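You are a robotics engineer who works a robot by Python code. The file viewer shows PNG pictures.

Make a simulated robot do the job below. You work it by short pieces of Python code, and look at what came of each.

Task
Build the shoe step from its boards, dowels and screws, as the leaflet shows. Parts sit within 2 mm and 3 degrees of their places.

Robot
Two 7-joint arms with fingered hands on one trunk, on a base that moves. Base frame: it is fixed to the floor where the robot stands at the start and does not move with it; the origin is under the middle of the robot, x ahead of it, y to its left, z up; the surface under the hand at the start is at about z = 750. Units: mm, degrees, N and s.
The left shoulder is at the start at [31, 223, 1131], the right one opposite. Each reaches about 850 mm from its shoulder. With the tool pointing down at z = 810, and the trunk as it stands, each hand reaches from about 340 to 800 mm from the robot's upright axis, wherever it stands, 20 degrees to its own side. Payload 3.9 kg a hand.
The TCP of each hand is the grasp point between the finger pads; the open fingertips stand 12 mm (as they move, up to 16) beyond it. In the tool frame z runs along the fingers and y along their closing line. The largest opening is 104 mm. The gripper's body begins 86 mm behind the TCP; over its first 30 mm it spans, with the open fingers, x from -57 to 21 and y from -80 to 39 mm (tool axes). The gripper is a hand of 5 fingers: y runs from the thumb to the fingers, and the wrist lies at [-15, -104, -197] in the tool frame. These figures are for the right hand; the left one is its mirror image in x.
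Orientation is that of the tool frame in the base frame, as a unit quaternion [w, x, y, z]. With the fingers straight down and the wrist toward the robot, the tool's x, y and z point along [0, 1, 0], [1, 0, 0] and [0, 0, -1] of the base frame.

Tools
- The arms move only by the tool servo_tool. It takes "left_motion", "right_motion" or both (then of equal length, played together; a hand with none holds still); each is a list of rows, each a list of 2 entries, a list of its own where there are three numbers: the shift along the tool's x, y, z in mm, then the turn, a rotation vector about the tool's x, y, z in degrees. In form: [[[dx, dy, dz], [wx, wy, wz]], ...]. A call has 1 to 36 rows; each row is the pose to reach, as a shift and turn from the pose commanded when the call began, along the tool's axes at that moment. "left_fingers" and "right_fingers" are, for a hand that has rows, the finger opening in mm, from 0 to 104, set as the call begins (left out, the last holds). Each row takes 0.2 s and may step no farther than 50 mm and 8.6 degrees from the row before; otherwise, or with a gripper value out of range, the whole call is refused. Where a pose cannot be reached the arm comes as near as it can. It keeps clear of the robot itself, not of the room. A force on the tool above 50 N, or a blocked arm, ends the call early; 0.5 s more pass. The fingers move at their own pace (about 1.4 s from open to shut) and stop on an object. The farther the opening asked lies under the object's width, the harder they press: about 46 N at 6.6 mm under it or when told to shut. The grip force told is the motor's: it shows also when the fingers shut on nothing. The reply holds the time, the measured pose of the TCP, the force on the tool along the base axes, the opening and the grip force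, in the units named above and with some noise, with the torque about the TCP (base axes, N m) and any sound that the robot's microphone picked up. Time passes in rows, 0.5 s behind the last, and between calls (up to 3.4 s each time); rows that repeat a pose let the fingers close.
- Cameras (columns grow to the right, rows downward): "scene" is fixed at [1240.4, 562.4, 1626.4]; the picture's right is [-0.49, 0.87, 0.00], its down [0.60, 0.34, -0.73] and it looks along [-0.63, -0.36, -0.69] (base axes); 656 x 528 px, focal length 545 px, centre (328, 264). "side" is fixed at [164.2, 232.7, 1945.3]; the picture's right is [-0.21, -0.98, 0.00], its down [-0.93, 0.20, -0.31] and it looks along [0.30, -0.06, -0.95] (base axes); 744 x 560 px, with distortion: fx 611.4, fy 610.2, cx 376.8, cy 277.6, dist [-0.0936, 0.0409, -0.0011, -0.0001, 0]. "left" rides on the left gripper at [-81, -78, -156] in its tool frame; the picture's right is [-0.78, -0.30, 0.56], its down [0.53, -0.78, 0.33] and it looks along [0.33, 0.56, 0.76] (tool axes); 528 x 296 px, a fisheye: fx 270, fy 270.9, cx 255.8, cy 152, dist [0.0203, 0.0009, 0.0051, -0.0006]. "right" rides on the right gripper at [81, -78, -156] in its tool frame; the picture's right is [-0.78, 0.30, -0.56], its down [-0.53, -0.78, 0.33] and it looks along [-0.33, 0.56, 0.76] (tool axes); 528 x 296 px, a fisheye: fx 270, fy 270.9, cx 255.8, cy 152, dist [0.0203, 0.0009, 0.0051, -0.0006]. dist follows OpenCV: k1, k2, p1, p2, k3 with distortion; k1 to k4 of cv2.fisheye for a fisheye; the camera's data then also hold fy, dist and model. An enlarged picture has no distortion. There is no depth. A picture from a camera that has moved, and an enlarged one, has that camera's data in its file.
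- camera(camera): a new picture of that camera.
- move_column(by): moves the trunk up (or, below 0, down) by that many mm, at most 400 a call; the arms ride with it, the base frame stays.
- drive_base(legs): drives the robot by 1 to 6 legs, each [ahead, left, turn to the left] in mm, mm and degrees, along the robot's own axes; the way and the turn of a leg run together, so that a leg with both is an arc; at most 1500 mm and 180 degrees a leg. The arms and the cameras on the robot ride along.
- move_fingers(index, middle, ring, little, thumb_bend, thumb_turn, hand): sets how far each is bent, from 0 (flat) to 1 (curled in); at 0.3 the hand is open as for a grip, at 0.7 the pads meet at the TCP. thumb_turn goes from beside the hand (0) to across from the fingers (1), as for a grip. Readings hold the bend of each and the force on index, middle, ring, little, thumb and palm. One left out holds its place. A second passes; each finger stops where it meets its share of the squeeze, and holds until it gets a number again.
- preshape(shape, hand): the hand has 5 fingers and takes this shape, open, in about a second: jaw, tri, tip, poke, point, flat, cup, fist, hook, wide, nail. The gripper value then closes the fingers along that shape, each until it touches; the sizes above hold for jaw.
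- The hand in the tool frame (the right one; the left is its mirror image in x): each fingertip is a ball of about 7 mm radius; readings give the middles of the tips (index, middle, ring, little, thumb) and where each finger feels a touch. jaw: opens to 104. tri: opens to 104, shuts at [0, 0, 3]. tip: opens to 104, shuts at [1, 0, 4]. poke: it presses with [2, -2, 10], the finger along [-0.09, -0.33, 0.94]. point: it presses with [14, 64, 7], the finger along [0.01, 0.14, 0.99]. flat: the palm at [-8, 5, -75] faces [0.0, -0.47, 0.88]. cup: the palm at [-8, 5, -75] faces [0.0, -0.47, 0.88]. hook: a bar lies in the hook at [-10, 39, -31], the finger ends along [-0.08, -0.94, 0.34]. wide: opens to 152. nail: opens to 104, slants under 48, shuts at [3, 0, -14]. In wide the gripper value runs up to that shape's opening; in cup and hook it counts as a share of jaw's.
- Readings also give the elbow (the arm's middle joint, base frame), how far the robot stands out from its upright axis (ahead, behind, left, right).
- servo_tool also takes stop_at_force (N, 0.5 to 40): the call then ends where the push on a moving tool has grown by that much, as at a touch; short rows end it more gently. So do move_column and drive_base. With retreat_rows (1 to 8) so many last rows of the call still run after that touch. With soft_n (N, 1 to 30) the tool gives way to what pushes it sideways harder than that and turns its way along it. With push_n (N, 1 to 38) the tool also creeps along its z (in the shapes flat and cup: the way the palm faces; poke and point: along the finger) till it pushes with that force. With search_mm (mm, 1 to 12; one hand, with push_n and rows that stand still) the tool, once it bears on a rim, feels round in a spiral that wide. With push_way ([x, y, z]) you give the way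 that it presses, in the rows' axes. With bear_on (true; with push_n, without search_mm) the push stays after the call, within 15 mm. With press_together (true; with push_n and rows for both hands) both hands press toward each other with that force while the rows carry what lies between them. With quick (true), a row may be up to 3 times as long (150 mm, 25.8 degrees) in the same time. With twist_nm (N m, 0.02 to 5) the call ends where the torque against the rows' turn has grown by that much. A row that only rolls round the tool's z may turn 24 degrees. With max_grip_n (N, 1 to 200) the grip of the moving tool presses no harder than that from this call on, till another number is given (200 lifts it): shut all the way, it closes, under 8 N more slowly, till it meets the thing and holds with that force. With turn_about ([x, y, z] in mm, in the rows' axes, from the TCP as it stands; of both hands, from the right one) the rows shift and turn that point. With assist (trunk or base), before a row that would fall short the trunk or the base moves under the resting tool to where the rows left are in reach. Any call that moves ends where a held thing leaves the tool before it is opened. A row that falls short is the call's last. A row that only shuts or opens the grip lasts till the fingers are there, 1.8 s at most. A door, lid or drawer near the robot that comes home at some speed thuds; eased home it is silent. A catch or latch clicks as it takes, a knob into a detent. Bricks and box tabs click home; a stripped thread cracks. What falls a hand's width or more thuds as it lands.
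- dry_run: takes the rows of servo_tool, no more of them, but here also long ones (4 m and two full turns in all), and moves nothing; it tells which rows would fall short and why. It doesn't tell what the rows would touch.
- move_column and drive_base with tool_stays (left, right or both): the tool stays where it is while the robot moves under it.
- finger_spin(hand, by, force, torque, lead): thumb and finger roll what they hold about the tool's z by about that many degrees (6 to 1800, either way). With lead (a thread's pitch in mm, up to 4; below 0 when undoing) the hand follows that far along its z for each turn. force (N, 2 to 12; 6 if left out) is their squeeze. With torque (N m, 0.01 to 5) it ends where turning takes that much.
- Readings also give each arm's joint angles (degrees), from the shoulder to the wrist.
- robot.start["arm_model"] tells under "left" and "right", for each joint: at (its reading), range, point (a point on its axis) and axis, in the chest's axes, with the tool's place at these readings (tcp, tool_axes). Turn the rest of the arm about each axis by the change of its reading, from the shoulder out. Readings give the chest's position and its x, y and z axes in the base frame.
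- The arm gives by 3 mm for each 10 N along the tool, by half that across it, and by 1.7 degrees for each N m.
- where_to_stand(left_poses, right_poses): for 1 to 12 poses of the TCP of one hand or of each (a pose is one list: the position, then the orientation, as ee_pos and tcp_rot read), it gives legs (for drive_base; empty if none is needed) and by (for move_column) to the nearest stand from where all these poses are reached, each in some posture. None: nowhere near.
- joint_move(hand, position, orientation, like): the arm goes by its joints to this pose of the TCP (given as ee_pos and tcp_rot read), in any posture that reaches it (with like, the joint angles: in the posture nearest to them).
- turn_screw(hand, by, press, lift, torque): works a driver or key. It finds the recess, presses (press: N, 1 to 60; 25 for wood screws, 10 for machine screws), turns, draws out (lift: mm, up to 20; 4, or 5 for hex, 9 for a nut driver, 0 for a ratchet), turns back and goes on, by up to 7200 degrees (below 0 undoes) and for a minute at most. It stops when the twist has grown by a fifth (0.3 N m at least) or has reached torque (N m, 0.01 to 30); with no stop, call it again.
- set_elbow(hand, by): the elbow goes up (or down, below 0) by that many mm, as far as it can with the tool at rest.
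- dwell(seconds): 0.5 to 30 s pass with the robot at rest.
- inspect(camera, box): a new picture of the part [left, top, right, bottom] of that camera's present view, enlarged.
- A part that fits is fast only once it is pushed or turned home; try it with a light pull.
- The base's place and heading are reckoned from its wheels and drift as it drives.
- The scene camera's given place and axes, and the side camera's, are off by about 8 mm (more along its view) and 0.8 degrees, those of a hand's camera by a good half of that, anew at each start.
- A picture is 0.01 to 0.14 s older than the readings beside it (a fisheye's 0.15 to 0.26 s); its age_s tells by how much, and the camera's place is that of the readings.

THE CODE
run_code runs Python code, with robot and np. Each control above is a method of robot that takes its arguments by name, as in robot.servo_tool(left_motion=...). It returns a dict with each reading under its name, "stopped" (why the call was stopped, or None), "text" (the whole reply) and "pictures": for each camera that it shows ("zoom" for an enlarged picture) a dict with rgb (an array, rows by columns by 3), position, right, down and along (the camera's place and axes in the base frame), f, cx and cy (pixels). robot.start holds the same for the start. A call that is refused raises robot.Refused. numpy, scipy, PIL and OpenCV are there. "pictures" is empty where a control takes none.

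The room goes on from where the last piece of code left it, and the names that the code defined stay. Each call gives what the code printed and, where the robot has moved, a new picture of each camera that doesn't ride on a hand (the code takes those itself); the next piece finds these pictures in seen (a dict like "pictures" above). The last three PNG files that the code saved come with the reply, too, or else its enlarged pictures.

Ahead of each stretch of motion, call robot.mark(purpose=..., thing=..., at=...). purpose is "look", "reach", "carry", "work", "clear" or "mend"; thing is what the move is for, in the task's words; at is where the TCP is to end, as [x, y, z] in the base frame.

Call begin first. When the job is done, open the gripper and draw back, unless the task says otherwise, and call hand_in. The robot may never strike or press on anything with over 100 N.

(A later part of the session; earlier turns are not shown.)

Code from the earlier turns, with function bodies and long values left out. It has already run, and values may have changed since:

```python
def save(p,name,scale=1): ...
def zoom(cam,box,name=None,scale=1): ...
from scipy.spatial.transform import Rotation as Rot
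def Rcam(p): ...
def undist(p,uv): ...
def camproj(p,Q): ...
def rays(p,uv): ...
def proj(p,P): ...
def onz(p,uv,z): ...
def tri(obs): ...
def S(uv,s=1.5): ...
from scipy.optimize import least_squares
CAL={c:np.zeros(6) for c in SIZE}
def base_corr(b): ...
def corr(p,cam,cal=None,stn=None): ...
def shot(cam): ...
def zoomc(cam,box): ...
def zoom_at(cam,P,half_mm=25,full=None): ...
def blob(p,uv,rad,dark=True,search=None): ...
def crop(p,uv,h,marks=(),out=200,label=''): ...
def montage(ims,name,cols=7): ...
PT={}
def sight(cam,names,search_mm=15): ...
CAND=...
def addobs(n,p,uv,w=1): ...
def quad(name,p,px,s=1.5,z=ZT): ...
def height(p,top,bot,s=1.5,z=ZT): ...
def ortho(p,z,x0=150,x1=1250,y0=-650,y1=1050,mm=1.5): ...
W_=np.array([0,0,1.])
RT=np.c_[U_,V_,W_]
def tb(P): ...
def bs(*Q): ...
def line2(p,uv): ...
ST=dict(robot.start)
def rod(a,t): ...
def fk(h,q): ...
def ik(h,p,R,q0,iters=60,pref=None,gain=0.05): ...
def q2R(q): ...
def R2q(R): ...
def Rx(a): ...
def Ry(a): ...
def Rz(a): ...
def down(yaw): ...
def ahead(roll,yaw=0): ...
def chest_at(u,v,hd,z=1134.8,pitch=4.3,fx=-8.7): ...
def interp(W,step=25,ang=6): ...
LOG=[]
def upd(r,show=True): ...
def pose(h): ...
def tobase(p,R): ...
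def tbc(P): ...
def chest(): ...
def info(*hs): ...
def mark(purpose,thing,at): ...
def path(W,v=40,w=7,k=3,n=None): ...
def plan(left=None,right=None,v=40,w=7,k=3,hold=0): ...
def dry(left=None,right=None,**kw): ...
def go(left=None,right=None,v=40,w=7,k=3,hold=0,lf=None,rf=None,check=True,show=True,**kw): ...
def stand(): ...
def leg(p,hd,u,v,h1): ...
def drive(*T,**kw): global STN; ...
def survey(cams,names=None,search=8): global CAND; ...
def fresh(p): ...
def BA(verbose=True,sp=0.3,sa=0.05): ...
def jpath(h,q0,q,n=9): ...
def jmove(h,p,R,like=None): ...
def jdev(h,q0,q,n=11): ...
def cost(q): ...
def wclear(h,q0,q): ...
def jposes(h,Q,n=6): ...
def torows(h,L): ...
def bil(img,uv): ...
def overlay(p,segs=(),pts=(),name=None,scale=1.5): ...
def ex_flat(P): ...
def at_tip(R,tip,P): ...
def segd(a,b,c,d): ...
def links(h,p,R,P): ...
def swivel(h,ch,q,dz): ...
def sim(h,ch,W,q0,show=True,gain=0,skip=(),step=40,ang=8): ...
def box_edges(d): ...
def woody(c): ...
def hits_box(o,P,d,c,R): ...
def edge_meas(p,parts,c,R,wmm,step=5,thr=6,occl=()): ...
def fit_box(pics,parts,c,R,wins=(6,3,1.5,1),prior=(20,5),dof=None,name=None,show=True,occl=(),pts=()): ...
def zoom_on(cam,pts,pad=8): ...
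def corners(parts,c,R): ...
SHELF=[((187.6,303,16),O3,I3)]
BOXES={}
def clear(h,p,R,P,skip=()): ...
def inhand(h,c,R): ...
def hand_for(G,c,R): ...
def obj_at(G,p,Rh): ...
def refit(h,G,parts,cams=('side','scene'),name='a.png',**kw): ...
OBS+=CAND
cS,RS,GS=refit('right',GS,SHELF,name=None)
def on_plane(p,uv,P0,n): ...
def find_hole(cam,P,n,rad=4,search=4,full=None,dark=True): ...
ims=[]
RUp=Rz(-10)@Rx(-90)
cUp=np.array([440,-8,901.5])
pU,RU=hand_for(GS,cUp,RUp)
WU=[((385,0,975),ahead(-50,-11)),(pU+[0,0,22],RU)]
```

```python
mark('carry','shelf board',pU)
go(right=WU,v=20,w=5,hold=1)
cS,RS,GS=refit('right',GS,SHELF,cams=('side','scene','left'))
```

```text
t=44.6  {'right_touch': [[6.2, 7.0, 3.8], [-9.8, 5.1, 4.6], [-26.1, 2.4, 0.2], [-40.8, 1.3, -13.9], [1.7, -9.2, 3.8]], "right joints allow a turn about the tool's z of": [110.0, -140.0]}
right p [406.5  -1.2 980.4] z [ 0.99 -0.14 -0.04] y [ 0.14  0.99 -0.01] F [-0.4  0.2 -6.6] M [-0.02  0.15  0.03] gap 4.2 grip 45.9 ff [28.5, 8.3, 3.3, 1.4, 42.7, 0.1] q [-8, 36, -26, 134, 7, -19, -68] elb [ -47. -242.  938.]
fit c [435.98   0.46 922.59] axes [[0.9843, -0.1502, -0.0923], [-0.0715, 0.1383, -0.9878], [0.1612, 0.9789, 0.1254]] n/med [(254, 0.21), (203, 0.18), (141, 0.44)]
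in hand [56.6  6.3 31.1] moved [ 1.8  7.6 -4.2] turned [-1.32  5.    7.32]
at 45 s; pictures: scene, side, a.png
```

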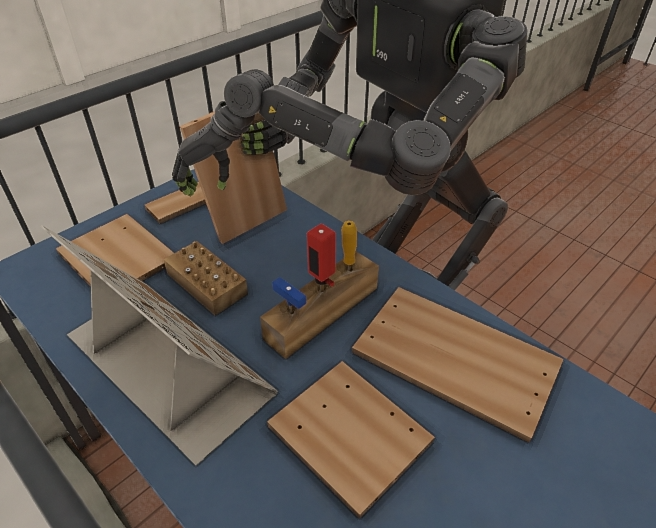

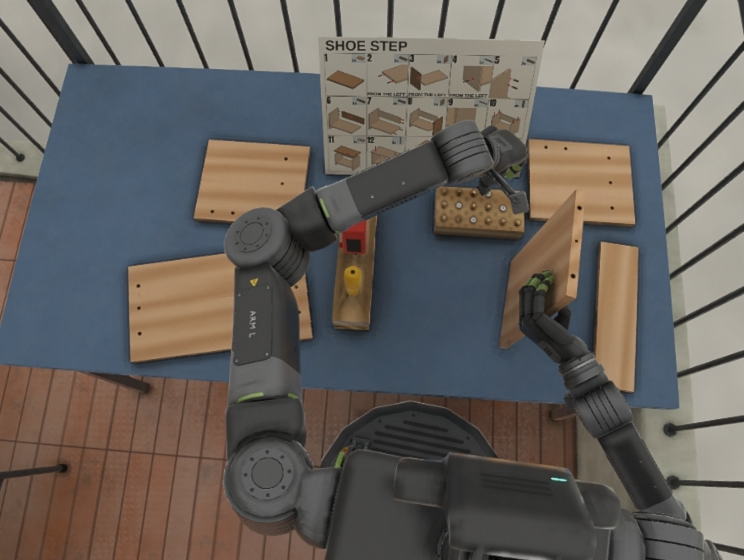

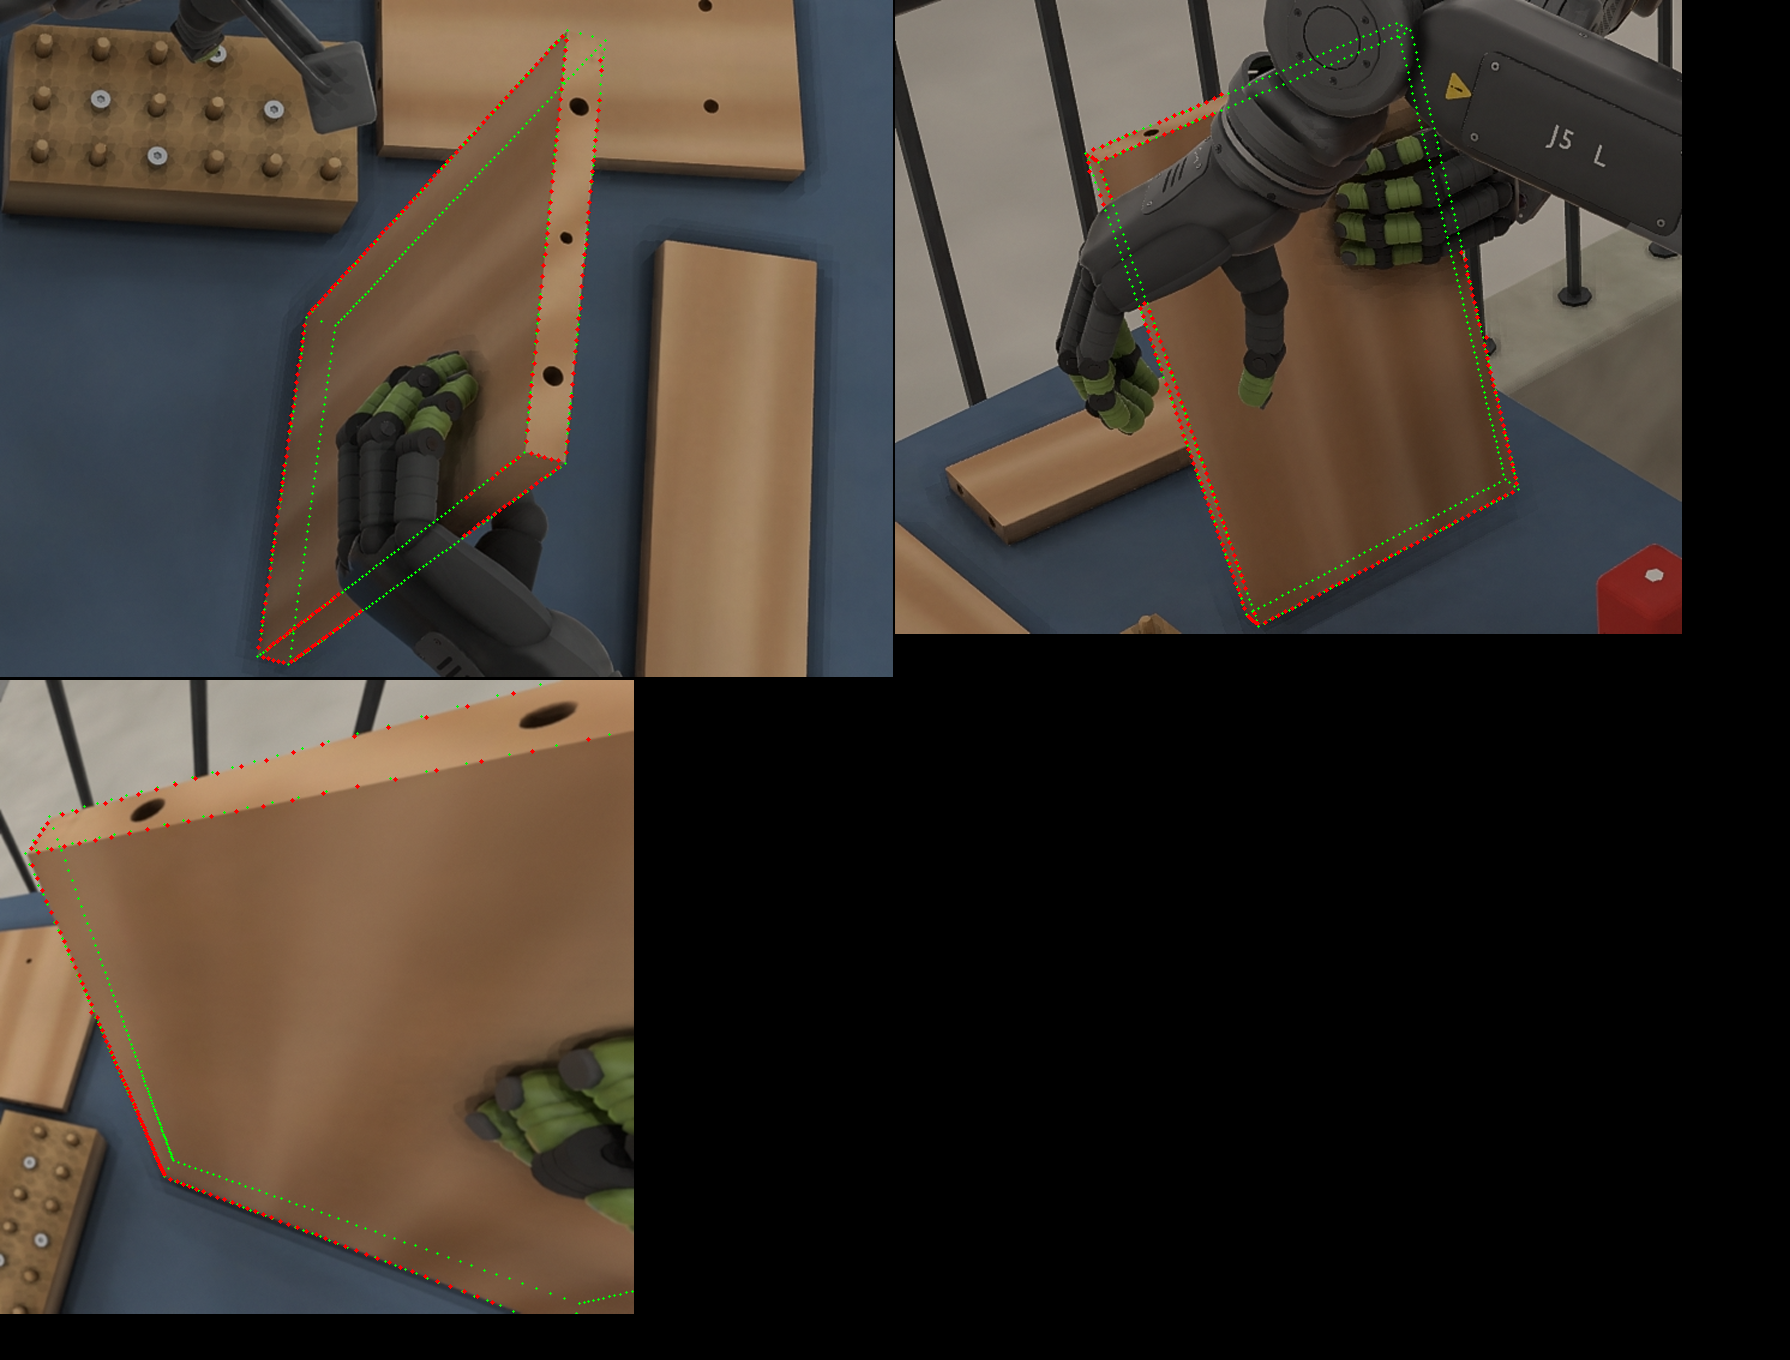

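```python
pU,RU=hand_for(GS,cUp,RUp); print(pU,RU.T)
sim('right',chest(),[pose('right'),(pU+[0,0,6],RU),(pU,RU)],ST['right_joint angles'],skip=('shelf',))
go(right=[(pU+[0,0,7],RU)],v=8,w=3,k=2,hold=1)
cS,RS,GS=refit('right',GS,SHELF,cams=('side','scene'),name=None)
print(corners(SHELF,cS,RS)[:,2].round(1))
```

```text
[406.55  -1.24 956.72] [[ 0.03 -0.14 -0.99]
 [ 0.16  0.98 -0.13]
 [ 0.99 -0.16  0.05]]
  [407.  -1. 963.] [-10  35 -27 131   0 -16 -73] err 0.0 elbow [ -57. -232.  934.] clear (87, 'elbow', 'handrail')
  [407.  -1. 957.] [-10  34 -27 130  -1 -15 -74] err 0.0 elbow [ -59. -230.  933.] clear (95, 'elbow', 'balusters')
t=46.7  {'right_touch': [[5.6, 7.4, 4.3], [-10.4, 4.4, 3.3], [-26.0, 3.3, 0.2], [-42.3, 0.8, -13.8], [1.9, -9.8, 2.3]], "right joints allow a turn about the tool's z of": [130.0, -150.0]}
right p [407.7  -0.5 965. ] z [ 0.99 -0.16  0.05] y [ 0.17  0.98 -0.13] F [-0.9 -0.1 -6.2] M [0.07 0.21 0.01] gap 4.2 grip 45.6 ff [29.4, 8.4, 2.8, 2.5, 43.2, 0.0] q [-10, 34, -27, 131, -1, -16, -73] elb [ -56. -228.  936.]
fit c [438.65  -6.05 908.  ] axes [[0.9846, -0.1705, -0.0386], [-0.0373, 0.0108, -0.9992], [0.1708, 0.9853, 0.0043]] n/med [(228, 0.08), (199, 0.13)]
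in hand [58.2  7.2 28.3] moved [ 1.5  0.9 -2.8] turned [-0.53  2.2   0.16]
[1063.  1055.7 1063.  1055.8  760.2  753.   760.3  753. ]
at 47 s; pictures: scene, side, 288_zoom.png, 290_zoom.png
```

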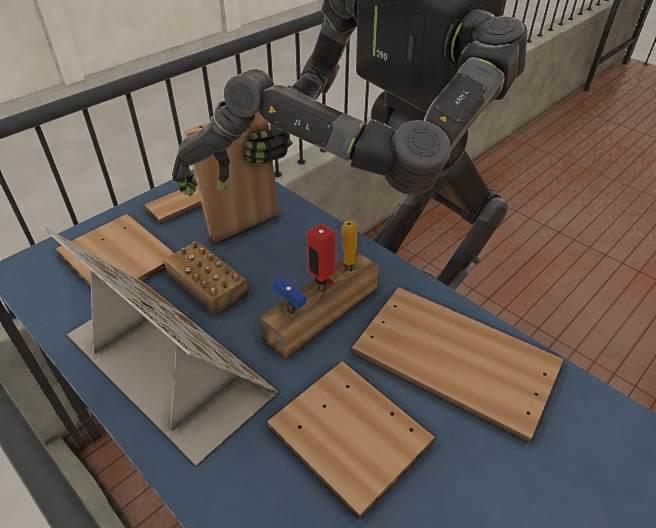

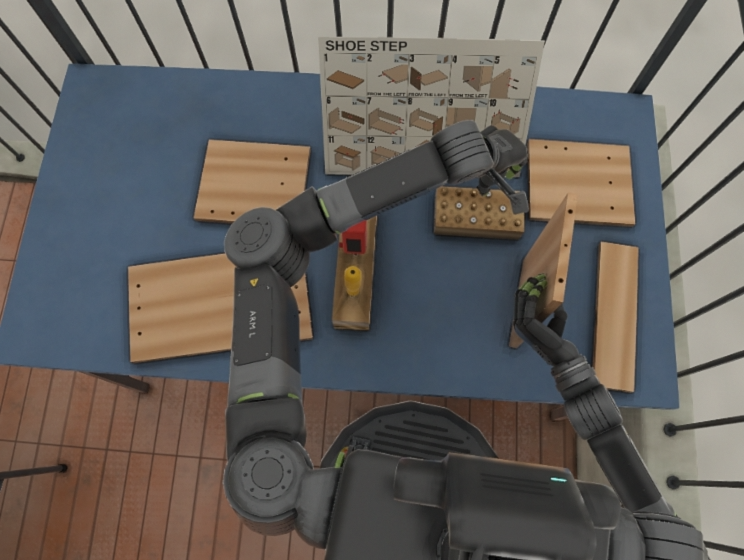

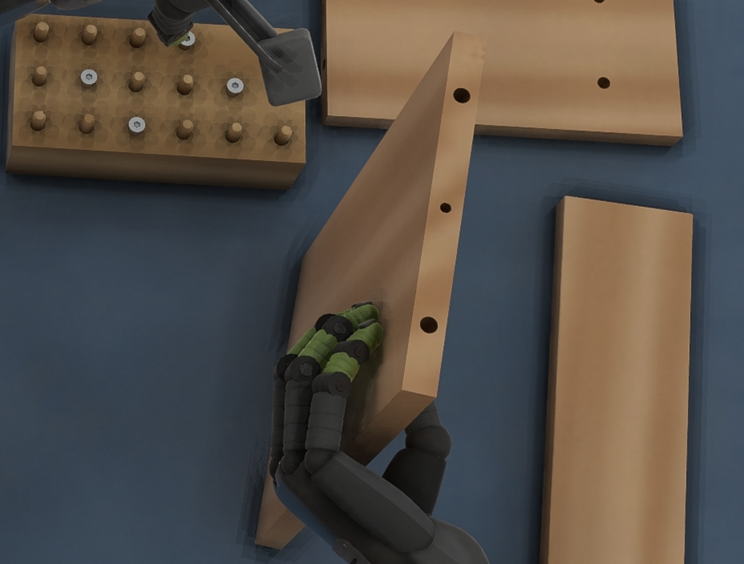

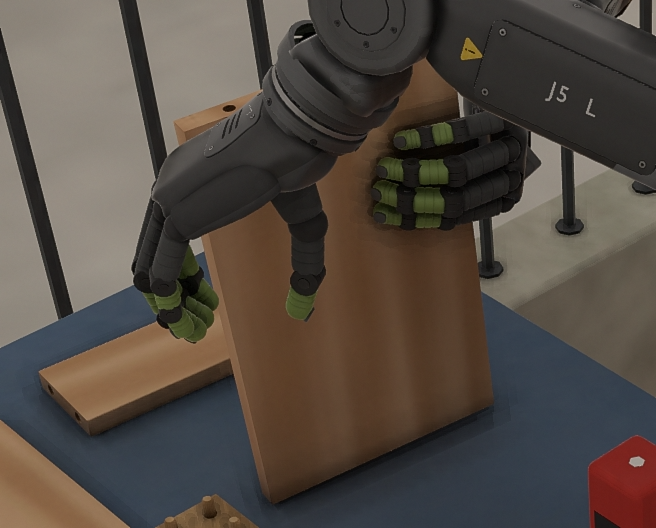

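```python
p,R=pose('right')
go(right=[(p+[0,0,-10.5],R)],v=2.5,k=1,hold=1,stop_at_force=12)
cS,RS,GS=refit('right',GS,SHELF,cams=('side','scene'),name=None)
print(corners(SHELF,cS,RS)[:,2].round(1))
save(zoomc('right',[200,60,430,290]),'a.png',1.6)
save(zoom_at('side',bs(pose('right')[0]+[-60,0,20]),80),'b.png',1.4)
```

```text
t=48.2  {'right_touch': [[5.8, 6.8, 3.9], [-10.1, 4.3, 4.1], [-26.6, 3.1, -0.2], [-41.2, 0.9, -13.5], [0.5, -10.5, 3.5]], "right joints allow a turn about the tool's z of": [130.0, -150.0]}
right p [405.8  -1.6 955.9] z [ 0.98 -0.16  0.06] y [ 0.17  0.98 -0.13] F [1.  0.4 1.6] M [0.09 0.09 0.01] gap 4.3 grip 46.0 ff [30.1, 9.0, 3.5, 1.7, 43.8, 0.1] q [-11, 34, -27, 130, -2, -14, -74] elb [ -63. -225.  934.]
fit c [439.53  -6.54 902.21] axes [[0.9853, -0.171, 0.0001], [-0.0003, -0.0023, -1.0], [0.171, 0.9853, -0.0023]] n/med [(212, 0.07), (179, 0.19)]
in hand [55.1  8.  30.7] moved [-3.1  0.8  2.4] turned [ 0.24 -1.77 -0.33]
[1053.7 1053.7 1053.7 1053.7  750.7  750.7  750.7  750.7]
at 48 s; pictures: scene, side, a.png, b.png
```

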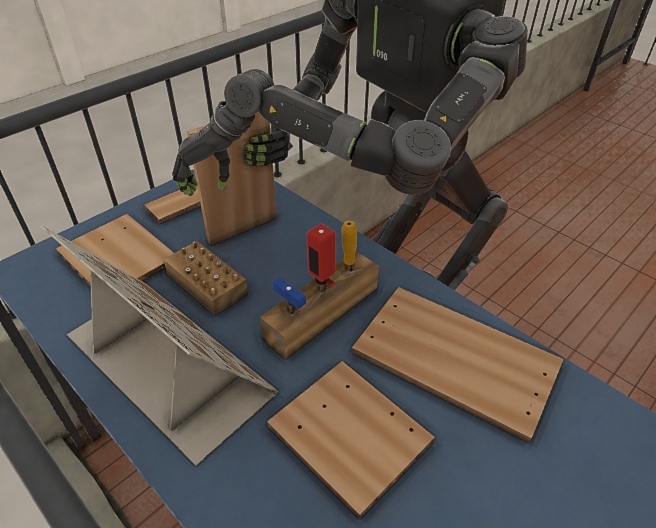

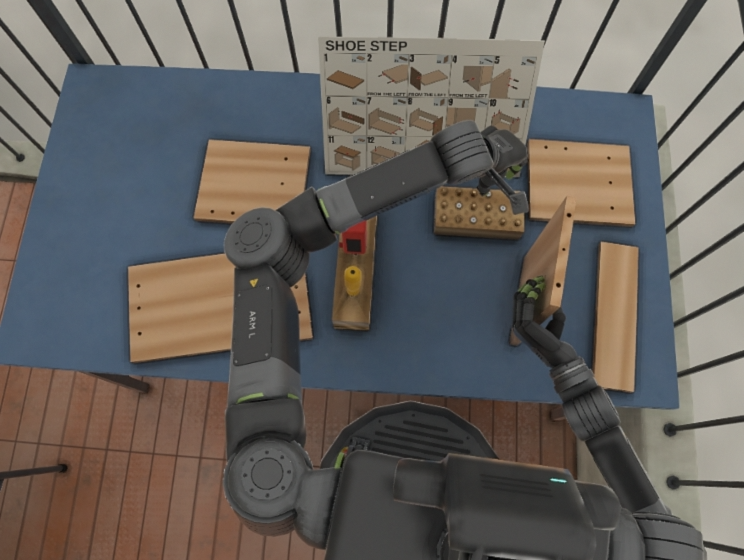

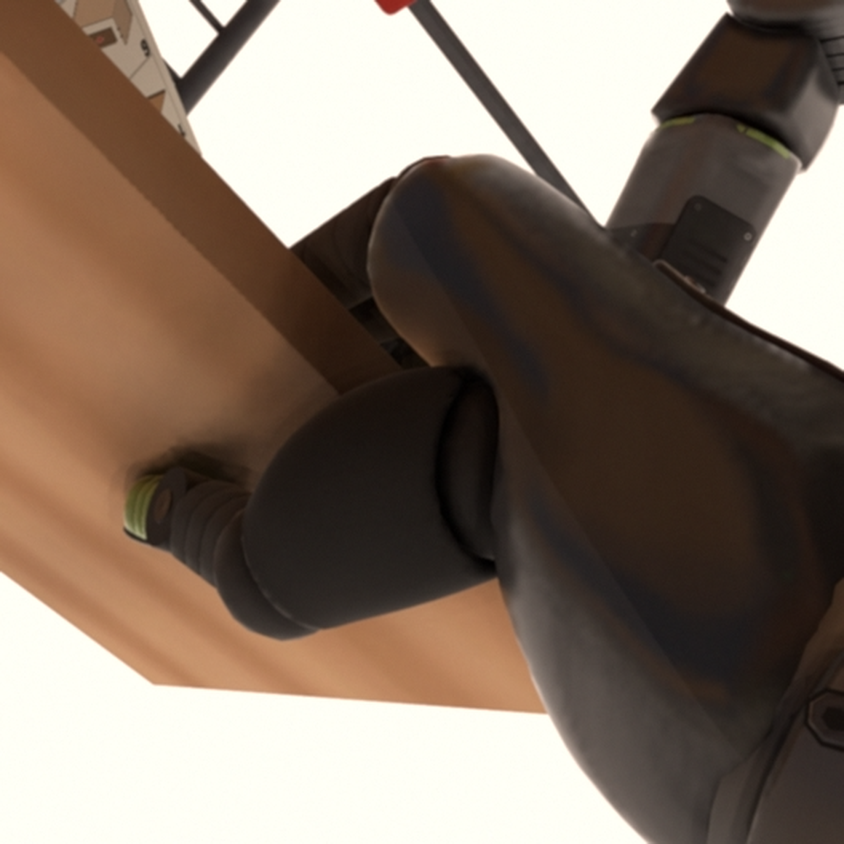

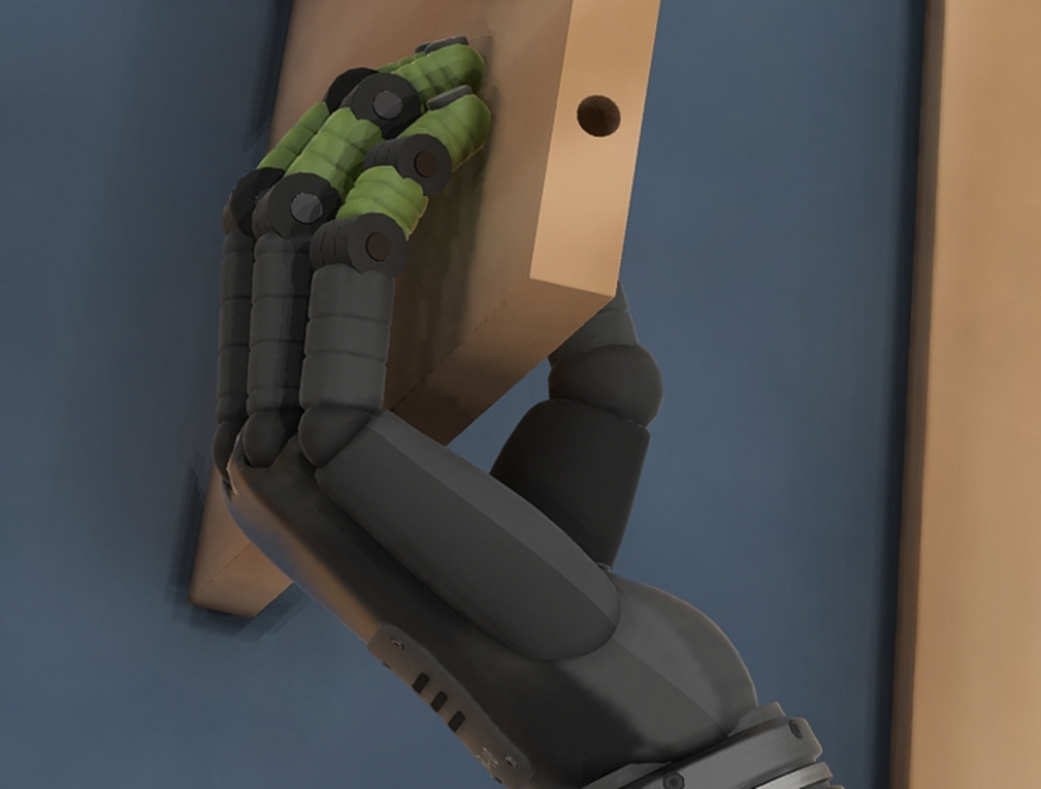

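```python
BOXES['shelf']=(SHELF[0][0],cS,RS)
def grid(i,j):   # i: row from the front, j: column, 0 at V=10
    S1,S2,S3,S4=[tb(PT[n]) for n in['S1','S2','S3','S4']]; m=(S1+S2+S3+S4)/4; ev=(S2-S3)/3; eu=((S4-S1)+ev)/2
    return m+(i-1)*eu+(j-2.5)*ev
zd=[zoom_at('side',bs(grid(0,2)),20),zoom_at('scene',bs(grid(0,2)),20),zoom_at('left',bs(grid(0,2)),20)]
for p in zd: print(proj(p,bs(grid(0,2)+[0,0,5])))
montage([crop(p,proj(p,bs(grid(0,2)))[0],20*p['f']/np.linalg.norm(p['position']-bs(grid(0,2))),[(proj(p,bs(np.r_[grid(0,2)[:2],z]))[0],(255,0,0)) for z in(795,800,805,810,815)],450) for p in zd],'a.png')
mark('reach','dowel',np.r_[grid(0,2)[:2],808])
upd(robot.preshape(shape='tip',hand='left')); print(ST['left_fingertips'],ST['left_finger_gap'])
Rd=down(-50); pd=np.r_[grid(0,2)[:2],850]
sim('left',chest(),[pose('left'),(pd,Rd),(pd-[0,0,42],Rd)],ST['left_joint angles'],skip=('block',))
go(left=[(pd,Rd)],v=25,k=3,hold=1,lf=18); print(ST['left_fingertips'])
save(shot('left'),'b.png',2)
```

```text
[[373.28 281.55]]
[[328.38 256.18]]
[[236.38 241.19]]
t=49.1  {'right_touch': [[6.3, 6.6, 3.7], [-9.6, 4.6, 3.8], [-25.9, 3.4, 0.6], [-40.9, 1.2, -12.4], [1.0, -10.3, 3.5]]}
[[-0.1, 58.8, 2.0], [8.9, -3.9, -44.9], [24.3, -8.0, -50.4], [36.1, -7.6, -58.2], [1.3, -58.5, 2.2]] 93.2
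  [588.  70. 850.] [ 64  14 -73  68  56 -52  10] err 0.0 elbow [ 355.  405. 1064.] clear (41, 'fore', 'drv')
  [588.  70. 808.] [ 61  13 -74  63  55 -47   7] err 0.0 elbow [ 347.  396. 1048.] clear (24, 'fore', 'drv')
t=51.7  {'right_touch': [[5.5, 7.0, 3.6], [-10.0, 5.5, 3.7], [-25.2, 2.3, -0.6], [-41.7, 1.0, -12.5], [0.7, -10.2, 2.7]], "left joints allow a turn about the tool's z of": [50.0, -110.0]}
left p [586.3  71.6 852. ] z [ 0.  0. -1.] y [ 0.64 -0.77  0.  ] F [-0.1 -0.1  0.3] M [-0.02  0.    0.02] gap 15.7 grip 0.1 ff [0.1, 0.1, 0.0, 0.0, 0.1, 0.1] q [64, 15, -74, 69, 56, -52, 11] elb [ 356.  407. 1069.]
[[-0.8, 16.1, 3.5], [9.0, -3.4, -47.2], [25.3, -7.8, -54.5], [37.1, -8.0, -60.4], [0.2, -16.2, 3.4]]
at 52 s; pictures: scene, side, a.png, b.png
```

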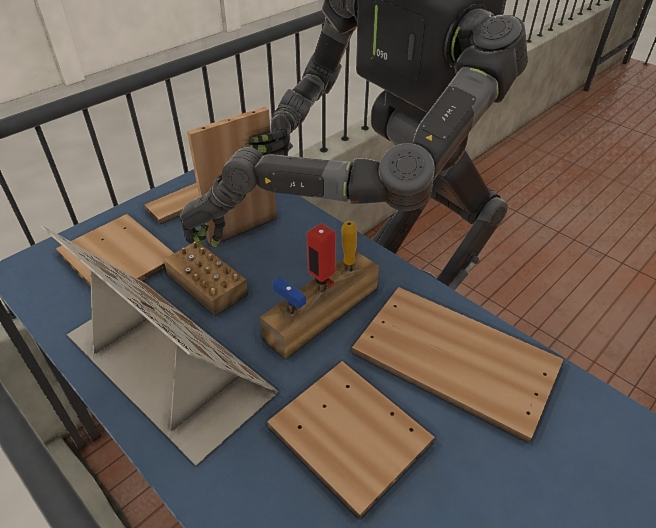

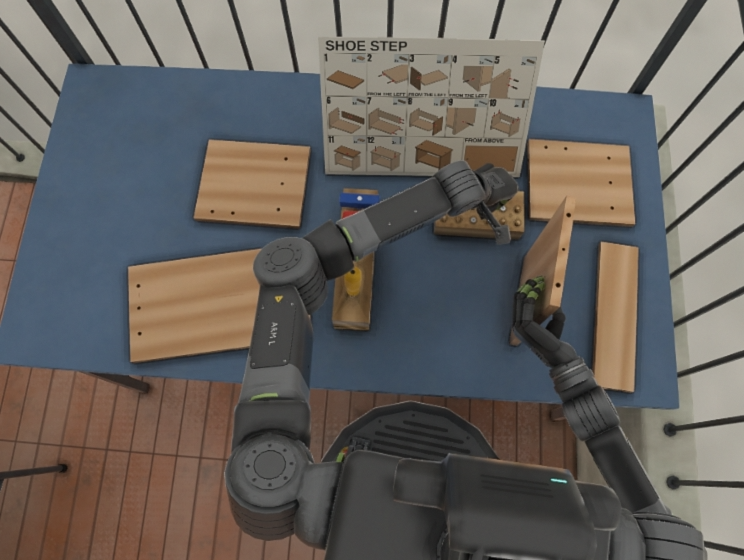

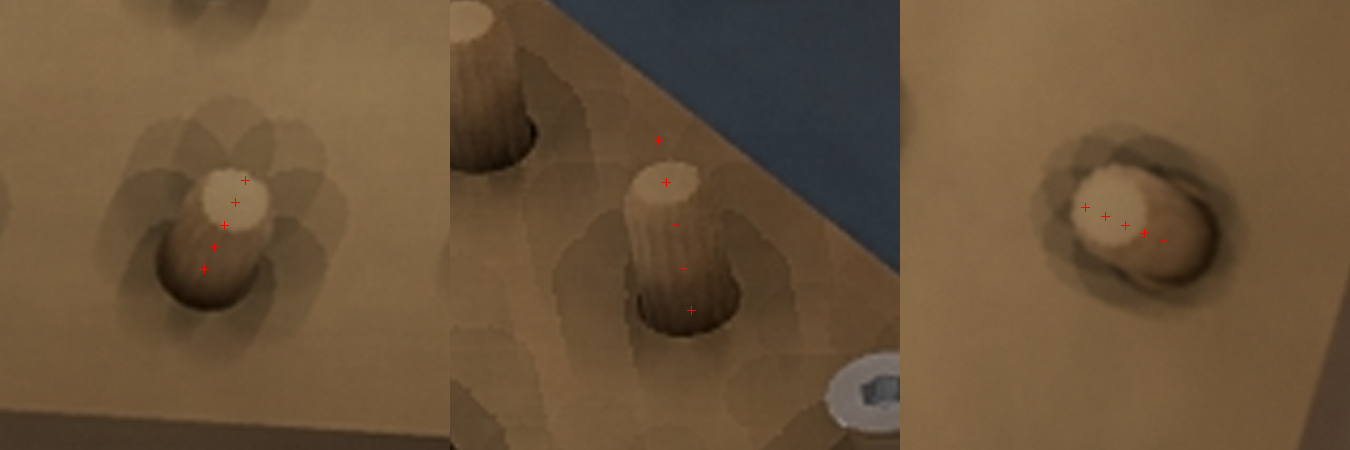

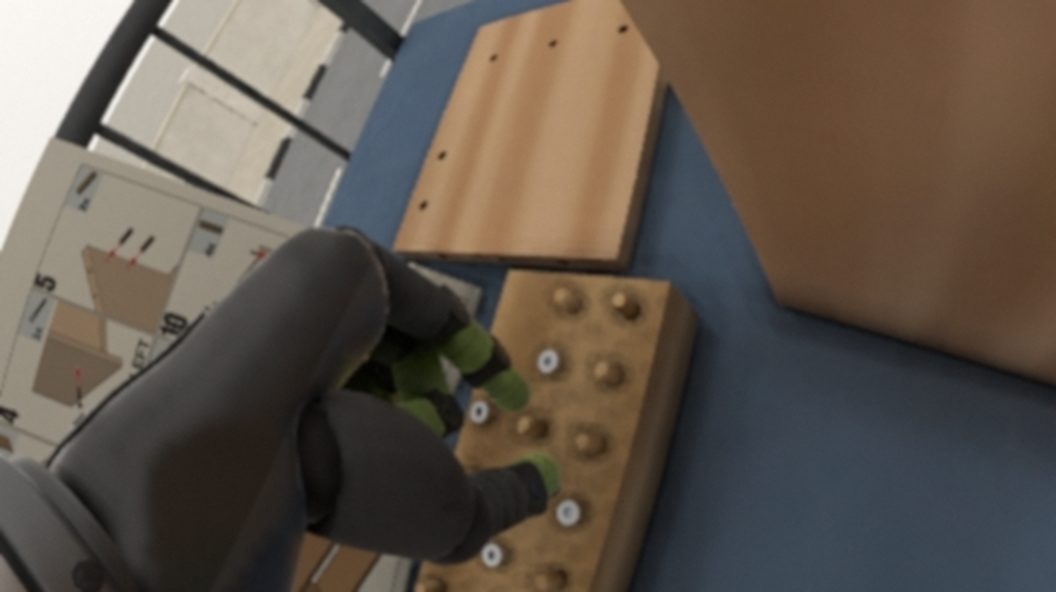

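```python
survey(['left'],['S1','S2','S3','S4','A_r1','A_r2','A_b','A_f','A_s'],5)
p,R=pose('left'); z=zoom_at('left',bs(p),28); tips=np.array(ST['left_fingertips'])
overlay(z,pts=[p+R@tips[0],p+R@tips[4],p,np.r_[grid(0,2)[:2],810]],name='b.png',scale=2);
```

```text
at 52 s; pictures: a.png, b.png
```

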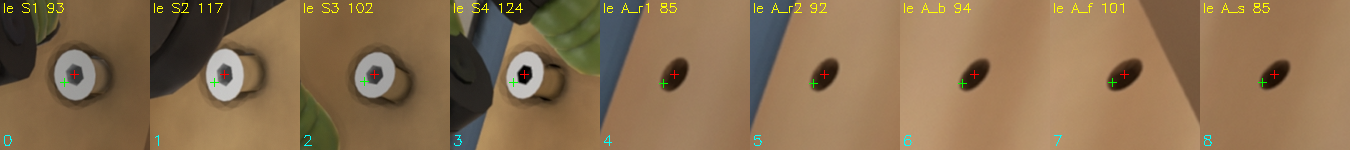

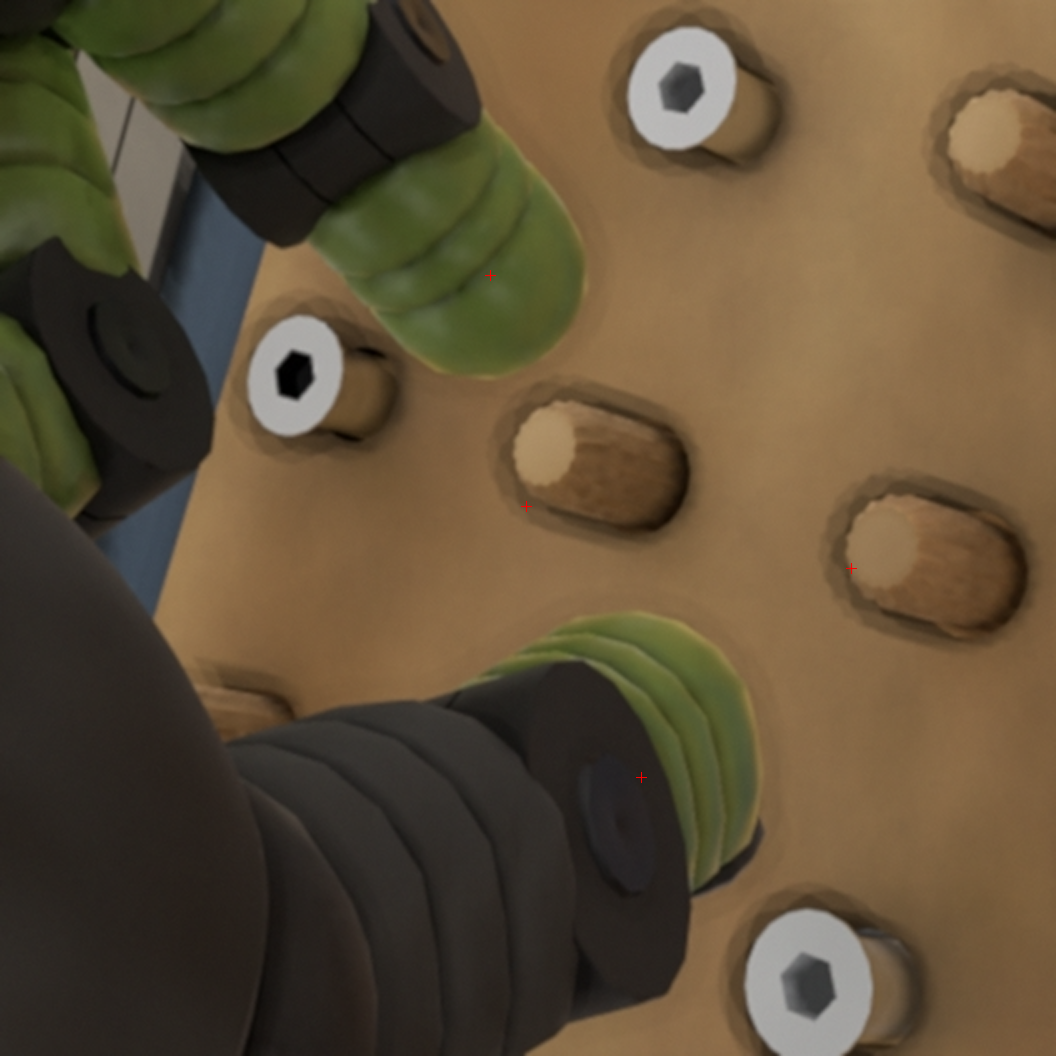

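```python
OBS+=CAND; BA.__defaults__=(True,1.0,0.08); BA()
MOUNT={}
def mount(h):
    p=robot.camera(camera=h)['pictures'][h]; Rh=q2R(ST[h+'_tcp_rot']); return Rh.T@(p['position']-np.array(ST[h+'_ee_pos'])),Rh.T@Rcam(p)
for h in('left','right'): MOUNT[h]=mount(h); print(h,MOUNT[h][0],MOUNT[h][1].T.round(4).tolist())
def cam_in_hand(h):
    t,R=MOUNT[h]; d=CAL[h]; return t+R@d[:3],R@Rot.from_rotvec(np.radians(d[3:])).as_matrix()
def place(p,h,pR):
    t,Rm=cam_in_hand(h); q=dict(p); q['position']=bs(pR[0]+pR[1]@t); q['right'],q['down'],q['along']=(RT@pR[1]@Rm).T; return q
def pnp(h,obs,start=None,sp=2,sa=0.1):
    p0,R0=start or pose(h)
    def f(x):
        pR=(p0+x[:3],Rot.from_rotvec(np.radians(x[3:])).as_matrix()@R0); r=[]
        for pic,uv,X in obs:
            q=place(pic,h,pR); r.append(np.cross(X-tb(q['position']),tb(rays(q,uv)[0]))/0.1)
        return np.r_[np.concatenate(r),x[:3]/sp,x[3:]/sa]
    s=least_squares(f,np.zeros(6),loss='soft_l1',f_scale=2); x=s.x; print('pnp',h,'shift',x.round(2),'res',(np.linalg.norm(s.fun[:-6].reshape(-1,3),axis=1)*0.1).round(2))
    return p0+x[:3],Rot.from_rotvec(np.radians(x[3:])).as_matrix()@R0
pt_,Rt_=pnp('left',[(o['p'],o['uv'],tb(PT[o['n']])) for o in CAND]); print(pt_,Rt_.T,'target was',pd)
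```

```text
side [ 2.47  3.72  2.8  -0.38  0.1  -0.04] rms 0.04
scene [ 2.98  6.52 -2.59  0.2   0.63  0.19] rms 0.03
left [-0.05 -7.62  9.51  0.2  -0.67 -0.02] rms 0.04
right [-2.97  1.58 -0.67 -0.4   0.15 -0.37] rms 0.06
stands {1: array([0.42, 6.1 , 0.15]), 2: array([-0.12,  7.47,  0.31])} cost 19
worst [('left', 'A_f', 77, 0.1), ('right', 'A_r2', 37, 0.1), ('side', 'A_r1', 5, 0.08), ('right', 'A_s', 71, 0.08)]
   ('right', 0, 373.1, -144.3, 1192.8) [-0.09 -0.27 -1.07  0.05  0.01  0.01]
   ('left', 0, 483.9, -99.8, 1085.3) [ 0.34 -0.91  0.48  0.07  0.02  0.02]
   ('left', 1, 358.3, -37.6, 1085.1) [ 0.23  0.67  0.08 -0.04  0.05 -0.01]
   ('right', 1, 239.1, -48.8, 1193.5) [-0.03  0.33  1.04 -0.06 -0.   -0.02]
   ('left', 2, 469.1, -47.0, 1159.2) [ 0.9  -0.62 -0.37  0.05 -0.05  0.04]
   ('left', 2, 478.4, -59.1, 1007.1) [-1.28  0.48 -0.17 -0.04 -0.   -0.03]
left [ -80.72  -77.21 -155.29] [[-0.7762, -0.2973, 0.556], [0.5361, -0.7753, 0.3339], [0.3318, 0.5572, 0.7612]]
right [  81.44  -76.94 -155.69] [[-0.7752, 0.2965, -0.5578], [-0.5358, -0.7763, 0.3319], [-0.3346, 0.5562, 0.7607]]
pnp left shift [0.82 0.95 0.66 0.01 0.02 0.04] res [0.03 0.01 0.06 0.07 0.04 0.   0.02 0.03 0.04]
[587.97  73.13 852.66] [[ 0.76  0.65  0.  ]
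 [ 0.65 -0.76  0.  ]
 [ 0.    0.   -1.  ]] target was [587.65  69.9  850.  ]
at 52 s; pictures: none, as the robot has not moved
```

```python
BEL={}
_pose=pose
def pose(h): return BEL[h] if h in BEL else _pose(h)
def upd(r,show=True,keep=False):
    ST.update({k:v for k,v in r.items() if k not in('pictures','text')}); LOG.append(r['text']); ST['reply']=r
    extra={k:v for k,v in r.items() if k not in robot.start and 'allow a turn' not in k and not(k.endswith('_touch') and k[:-6] in QUIET)}
    if not keep: BEL.clear()
    if show: print('t=%.1f'%ST['time_s'],'STOPPED: '+str(r['stopped']) if r['stopped'] else '',extra if extra else '')
    return r
QUIET={'right'}
def go(left=None,right=None,v=40,w=7,k=3,hold=0,lf=None,rf=None,check=True,show=True,**kw):
    L=plan(left,right,v,w,k,hold); a={h+'_motion':torows(h,l) for h,l in L.items()}
    if check:
        r=robot.dry_run(**a)
        if 'every row is in reach' not in r['text']: raise RuntimeError(r['text'])
    if lf is not None: a['left_fingers']=lf
    if rf is not None: a['right_fingers']=rf
    old={h:(pose(h),_pose(h)) for h in L}
    r=upd(robot.servo_tool(**a,**kw),show,keep=True)
    for h,l in L.items():
        (pb,Rb),(pm,Rm)=old[h]; pn,Rn=_pose(h)
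        if h in BEL and np.linalg.norm(pn-pm)<70: BEL[h]=(pb+pn-pm,Rn@Rm.T@Rb)
        else: BEL.pop(h,None)
    if show: info(*L)
    return r
BEL['left']=(pt_,Rt_)
zl=place(z,'left',BEL['left']); D=on_plane(zl,S((882,553),2),np.array([0,0,810.]),W_)[0]; print(D,grid(0,2))
pg=np.r_[(D[:2]*0.7+grid(0,2)[:2]*0.3),809]-Rd@np.array([-0.5,0,0])
go(left=[(pg+[0,0,22],Rd),(pg+[0,0,8],Rd)],v=12,k=2,hold=1)
def locate(h,names,search=4,save_as=None):
    full=place(shot(h),h,pose(h)); obs=[]; ims=[]
    for n in names:
        X=tb(PT[n]); p=zoom_at(h,PT[n],20,full)
        if p is None: continue
        p=place(p,h,pose(h)); uv=proj(p,PT[n])[0]; k=p['f']/((PT[n]-p['position'])@Rcam(p))[2]; dark=not(n[0]=='S' and n[1].isdigit() or n in('key','drv'))
        b=blob(p,uv,(3.3 if dark else 4.6)*k,dark,search*k)
        if b is None: continue
        v=p['position']-PT[n]; cs=abs(v[2])/np.linalg.norm(v); Q=(PT[n]-p['position'])@Rcam(p); rr=b[1]/k/np.sqrt(cs*np.linalg.norm(Q)/Q[2])
        ok=b[2]>45 and np.linalg.norm(b[0]-uv)<search*k and abs(rr-RAD.get(n,3.95 if dark else 5.0))<0.35
        ims.append(crop(p,b[0],14*k,[(b[0],(255,0,0)),(uv,(0,255,0))],150,'%s %.2f %s'%(n,rr,'ok' if ok else 'NO')))
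        if ok: obs.append((p,b[0],X))
    if save_as and ims: montage(ims,save_as,9)
    if len(obs)>=2: BEL[h]=pnp(h,obs); print(h,'at',BEL[h][0])
    else: print('too few sightings')
    return obs
RAD={'A_s':3.7,'B_s':3.7,'T_ls':3.7,'T_rs':3.7,'key':4.2,'drv':4.3}
NEAR=['S1','S2','S3','S4','A_r1','A_r2','A_b','A_f','A_s']
locate('left',NEAR,save_as='a.png')
p,R=pose('left'); z=place(zoom_at('left',bs(p),24),'left',(p,R)); tips=np.array(ST['left_fingertips'])
overlay(z,pts=[p+R@tips[0],p+R@tips[4],p,D],name='b.png',scale=2); print(R.T@(D-p))
```

```text
[587.38  70.1  810.  ] [587.29  69.71 805.12]
t=52.9  
left p [586.1  69.  815.8] z [ 0.  0. -1.] y [ 0.65 -0.76  0.  ] F [-0.2 -0.2  0.3] M [ 0.02 -0.   -0.01] gap 16.4 grip 0.1 ff [0.0, 0.1, 0.0, 0.0, 0.0, 0.0] q [61, 13, -74, 64, 55, -48, 9] elb [ 348.  398. 1051.]
pnp left shift [ 1.11 -0.83  1.39 -0.01 -0.02  0.02] res [0.02 0.03 0.03 0.02]
left at [587.25  68.14 817.15]
[ 1.36 -1.41  7.15]
at 53 s; pictures: scene, side, a.png, b.png
```

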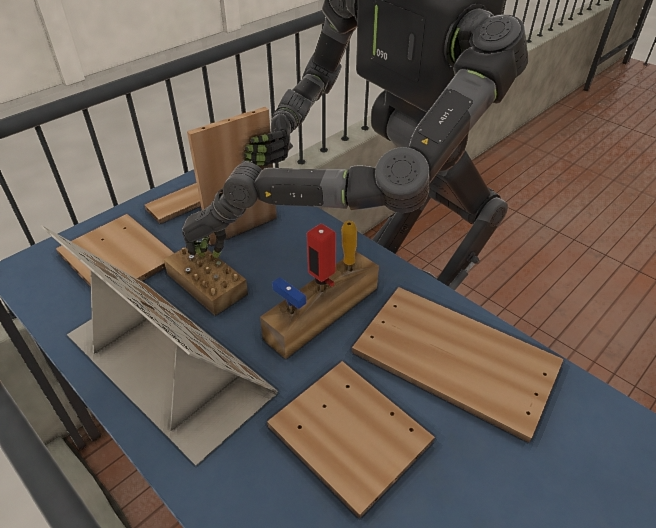

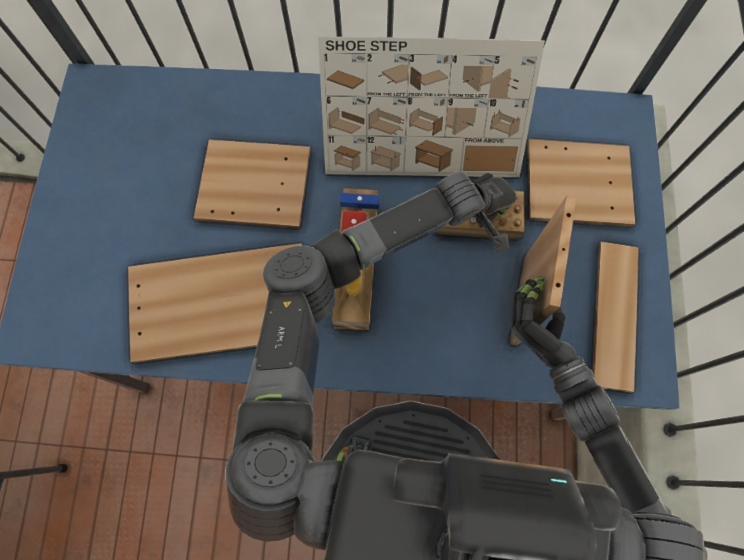

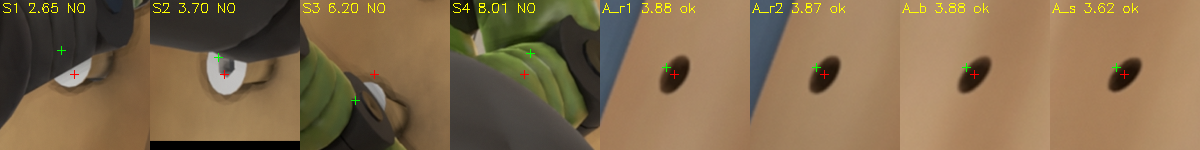

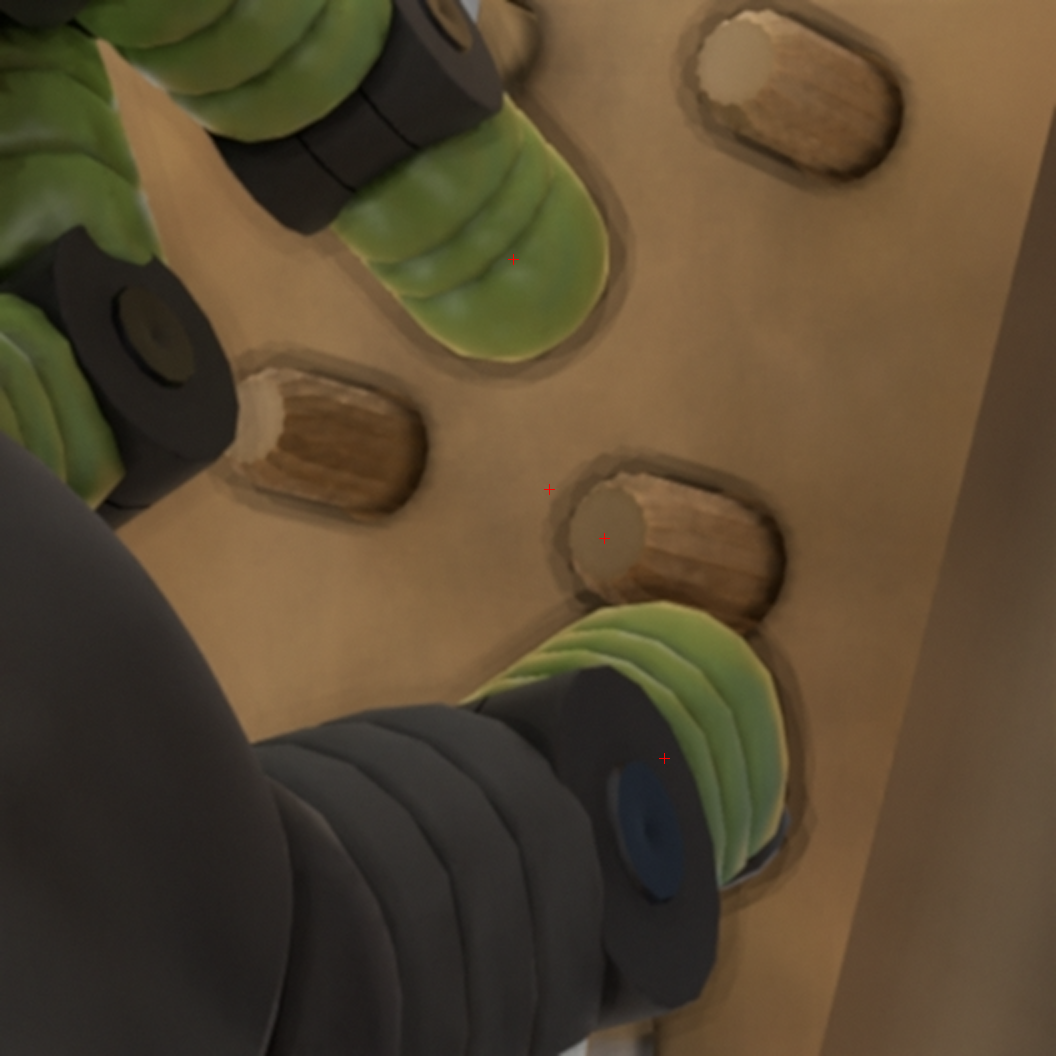

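```python
b=BEL['left']; print('reading',_pose('left')[0])
upd(robot.dwell(seconds=0.6),keep=True); print('reading',_pose('left')[0])
locate('left',NEAR)
p,R=pose('left'); z=place(zoom_at('left',bs(p),24),'left',(p,R)); print(R.T@(D-p))
overlay(z,pts=[p+R@tips[0],p+R@tips[4],p,D],name='b.png',scale=2);
```

```text
reading [585.32  68.01 815.1 ]
t=53.5  {'left_mean force': [0.45, 0.15, -0.13], 'right_mean force': [1.41, -0.69, 2.84]}
reading [585.42  68.04 815.4 ]
pnp left shift [-0.52  0.04 -2.12  0.   -0.03  0.01] res [0.07 0.1  0.05 0.05]
left at [586.73  68.18 815.03]
[ 1.73 -1.05  5.04]
at 54 s; pictures: scene, side, b.png
```

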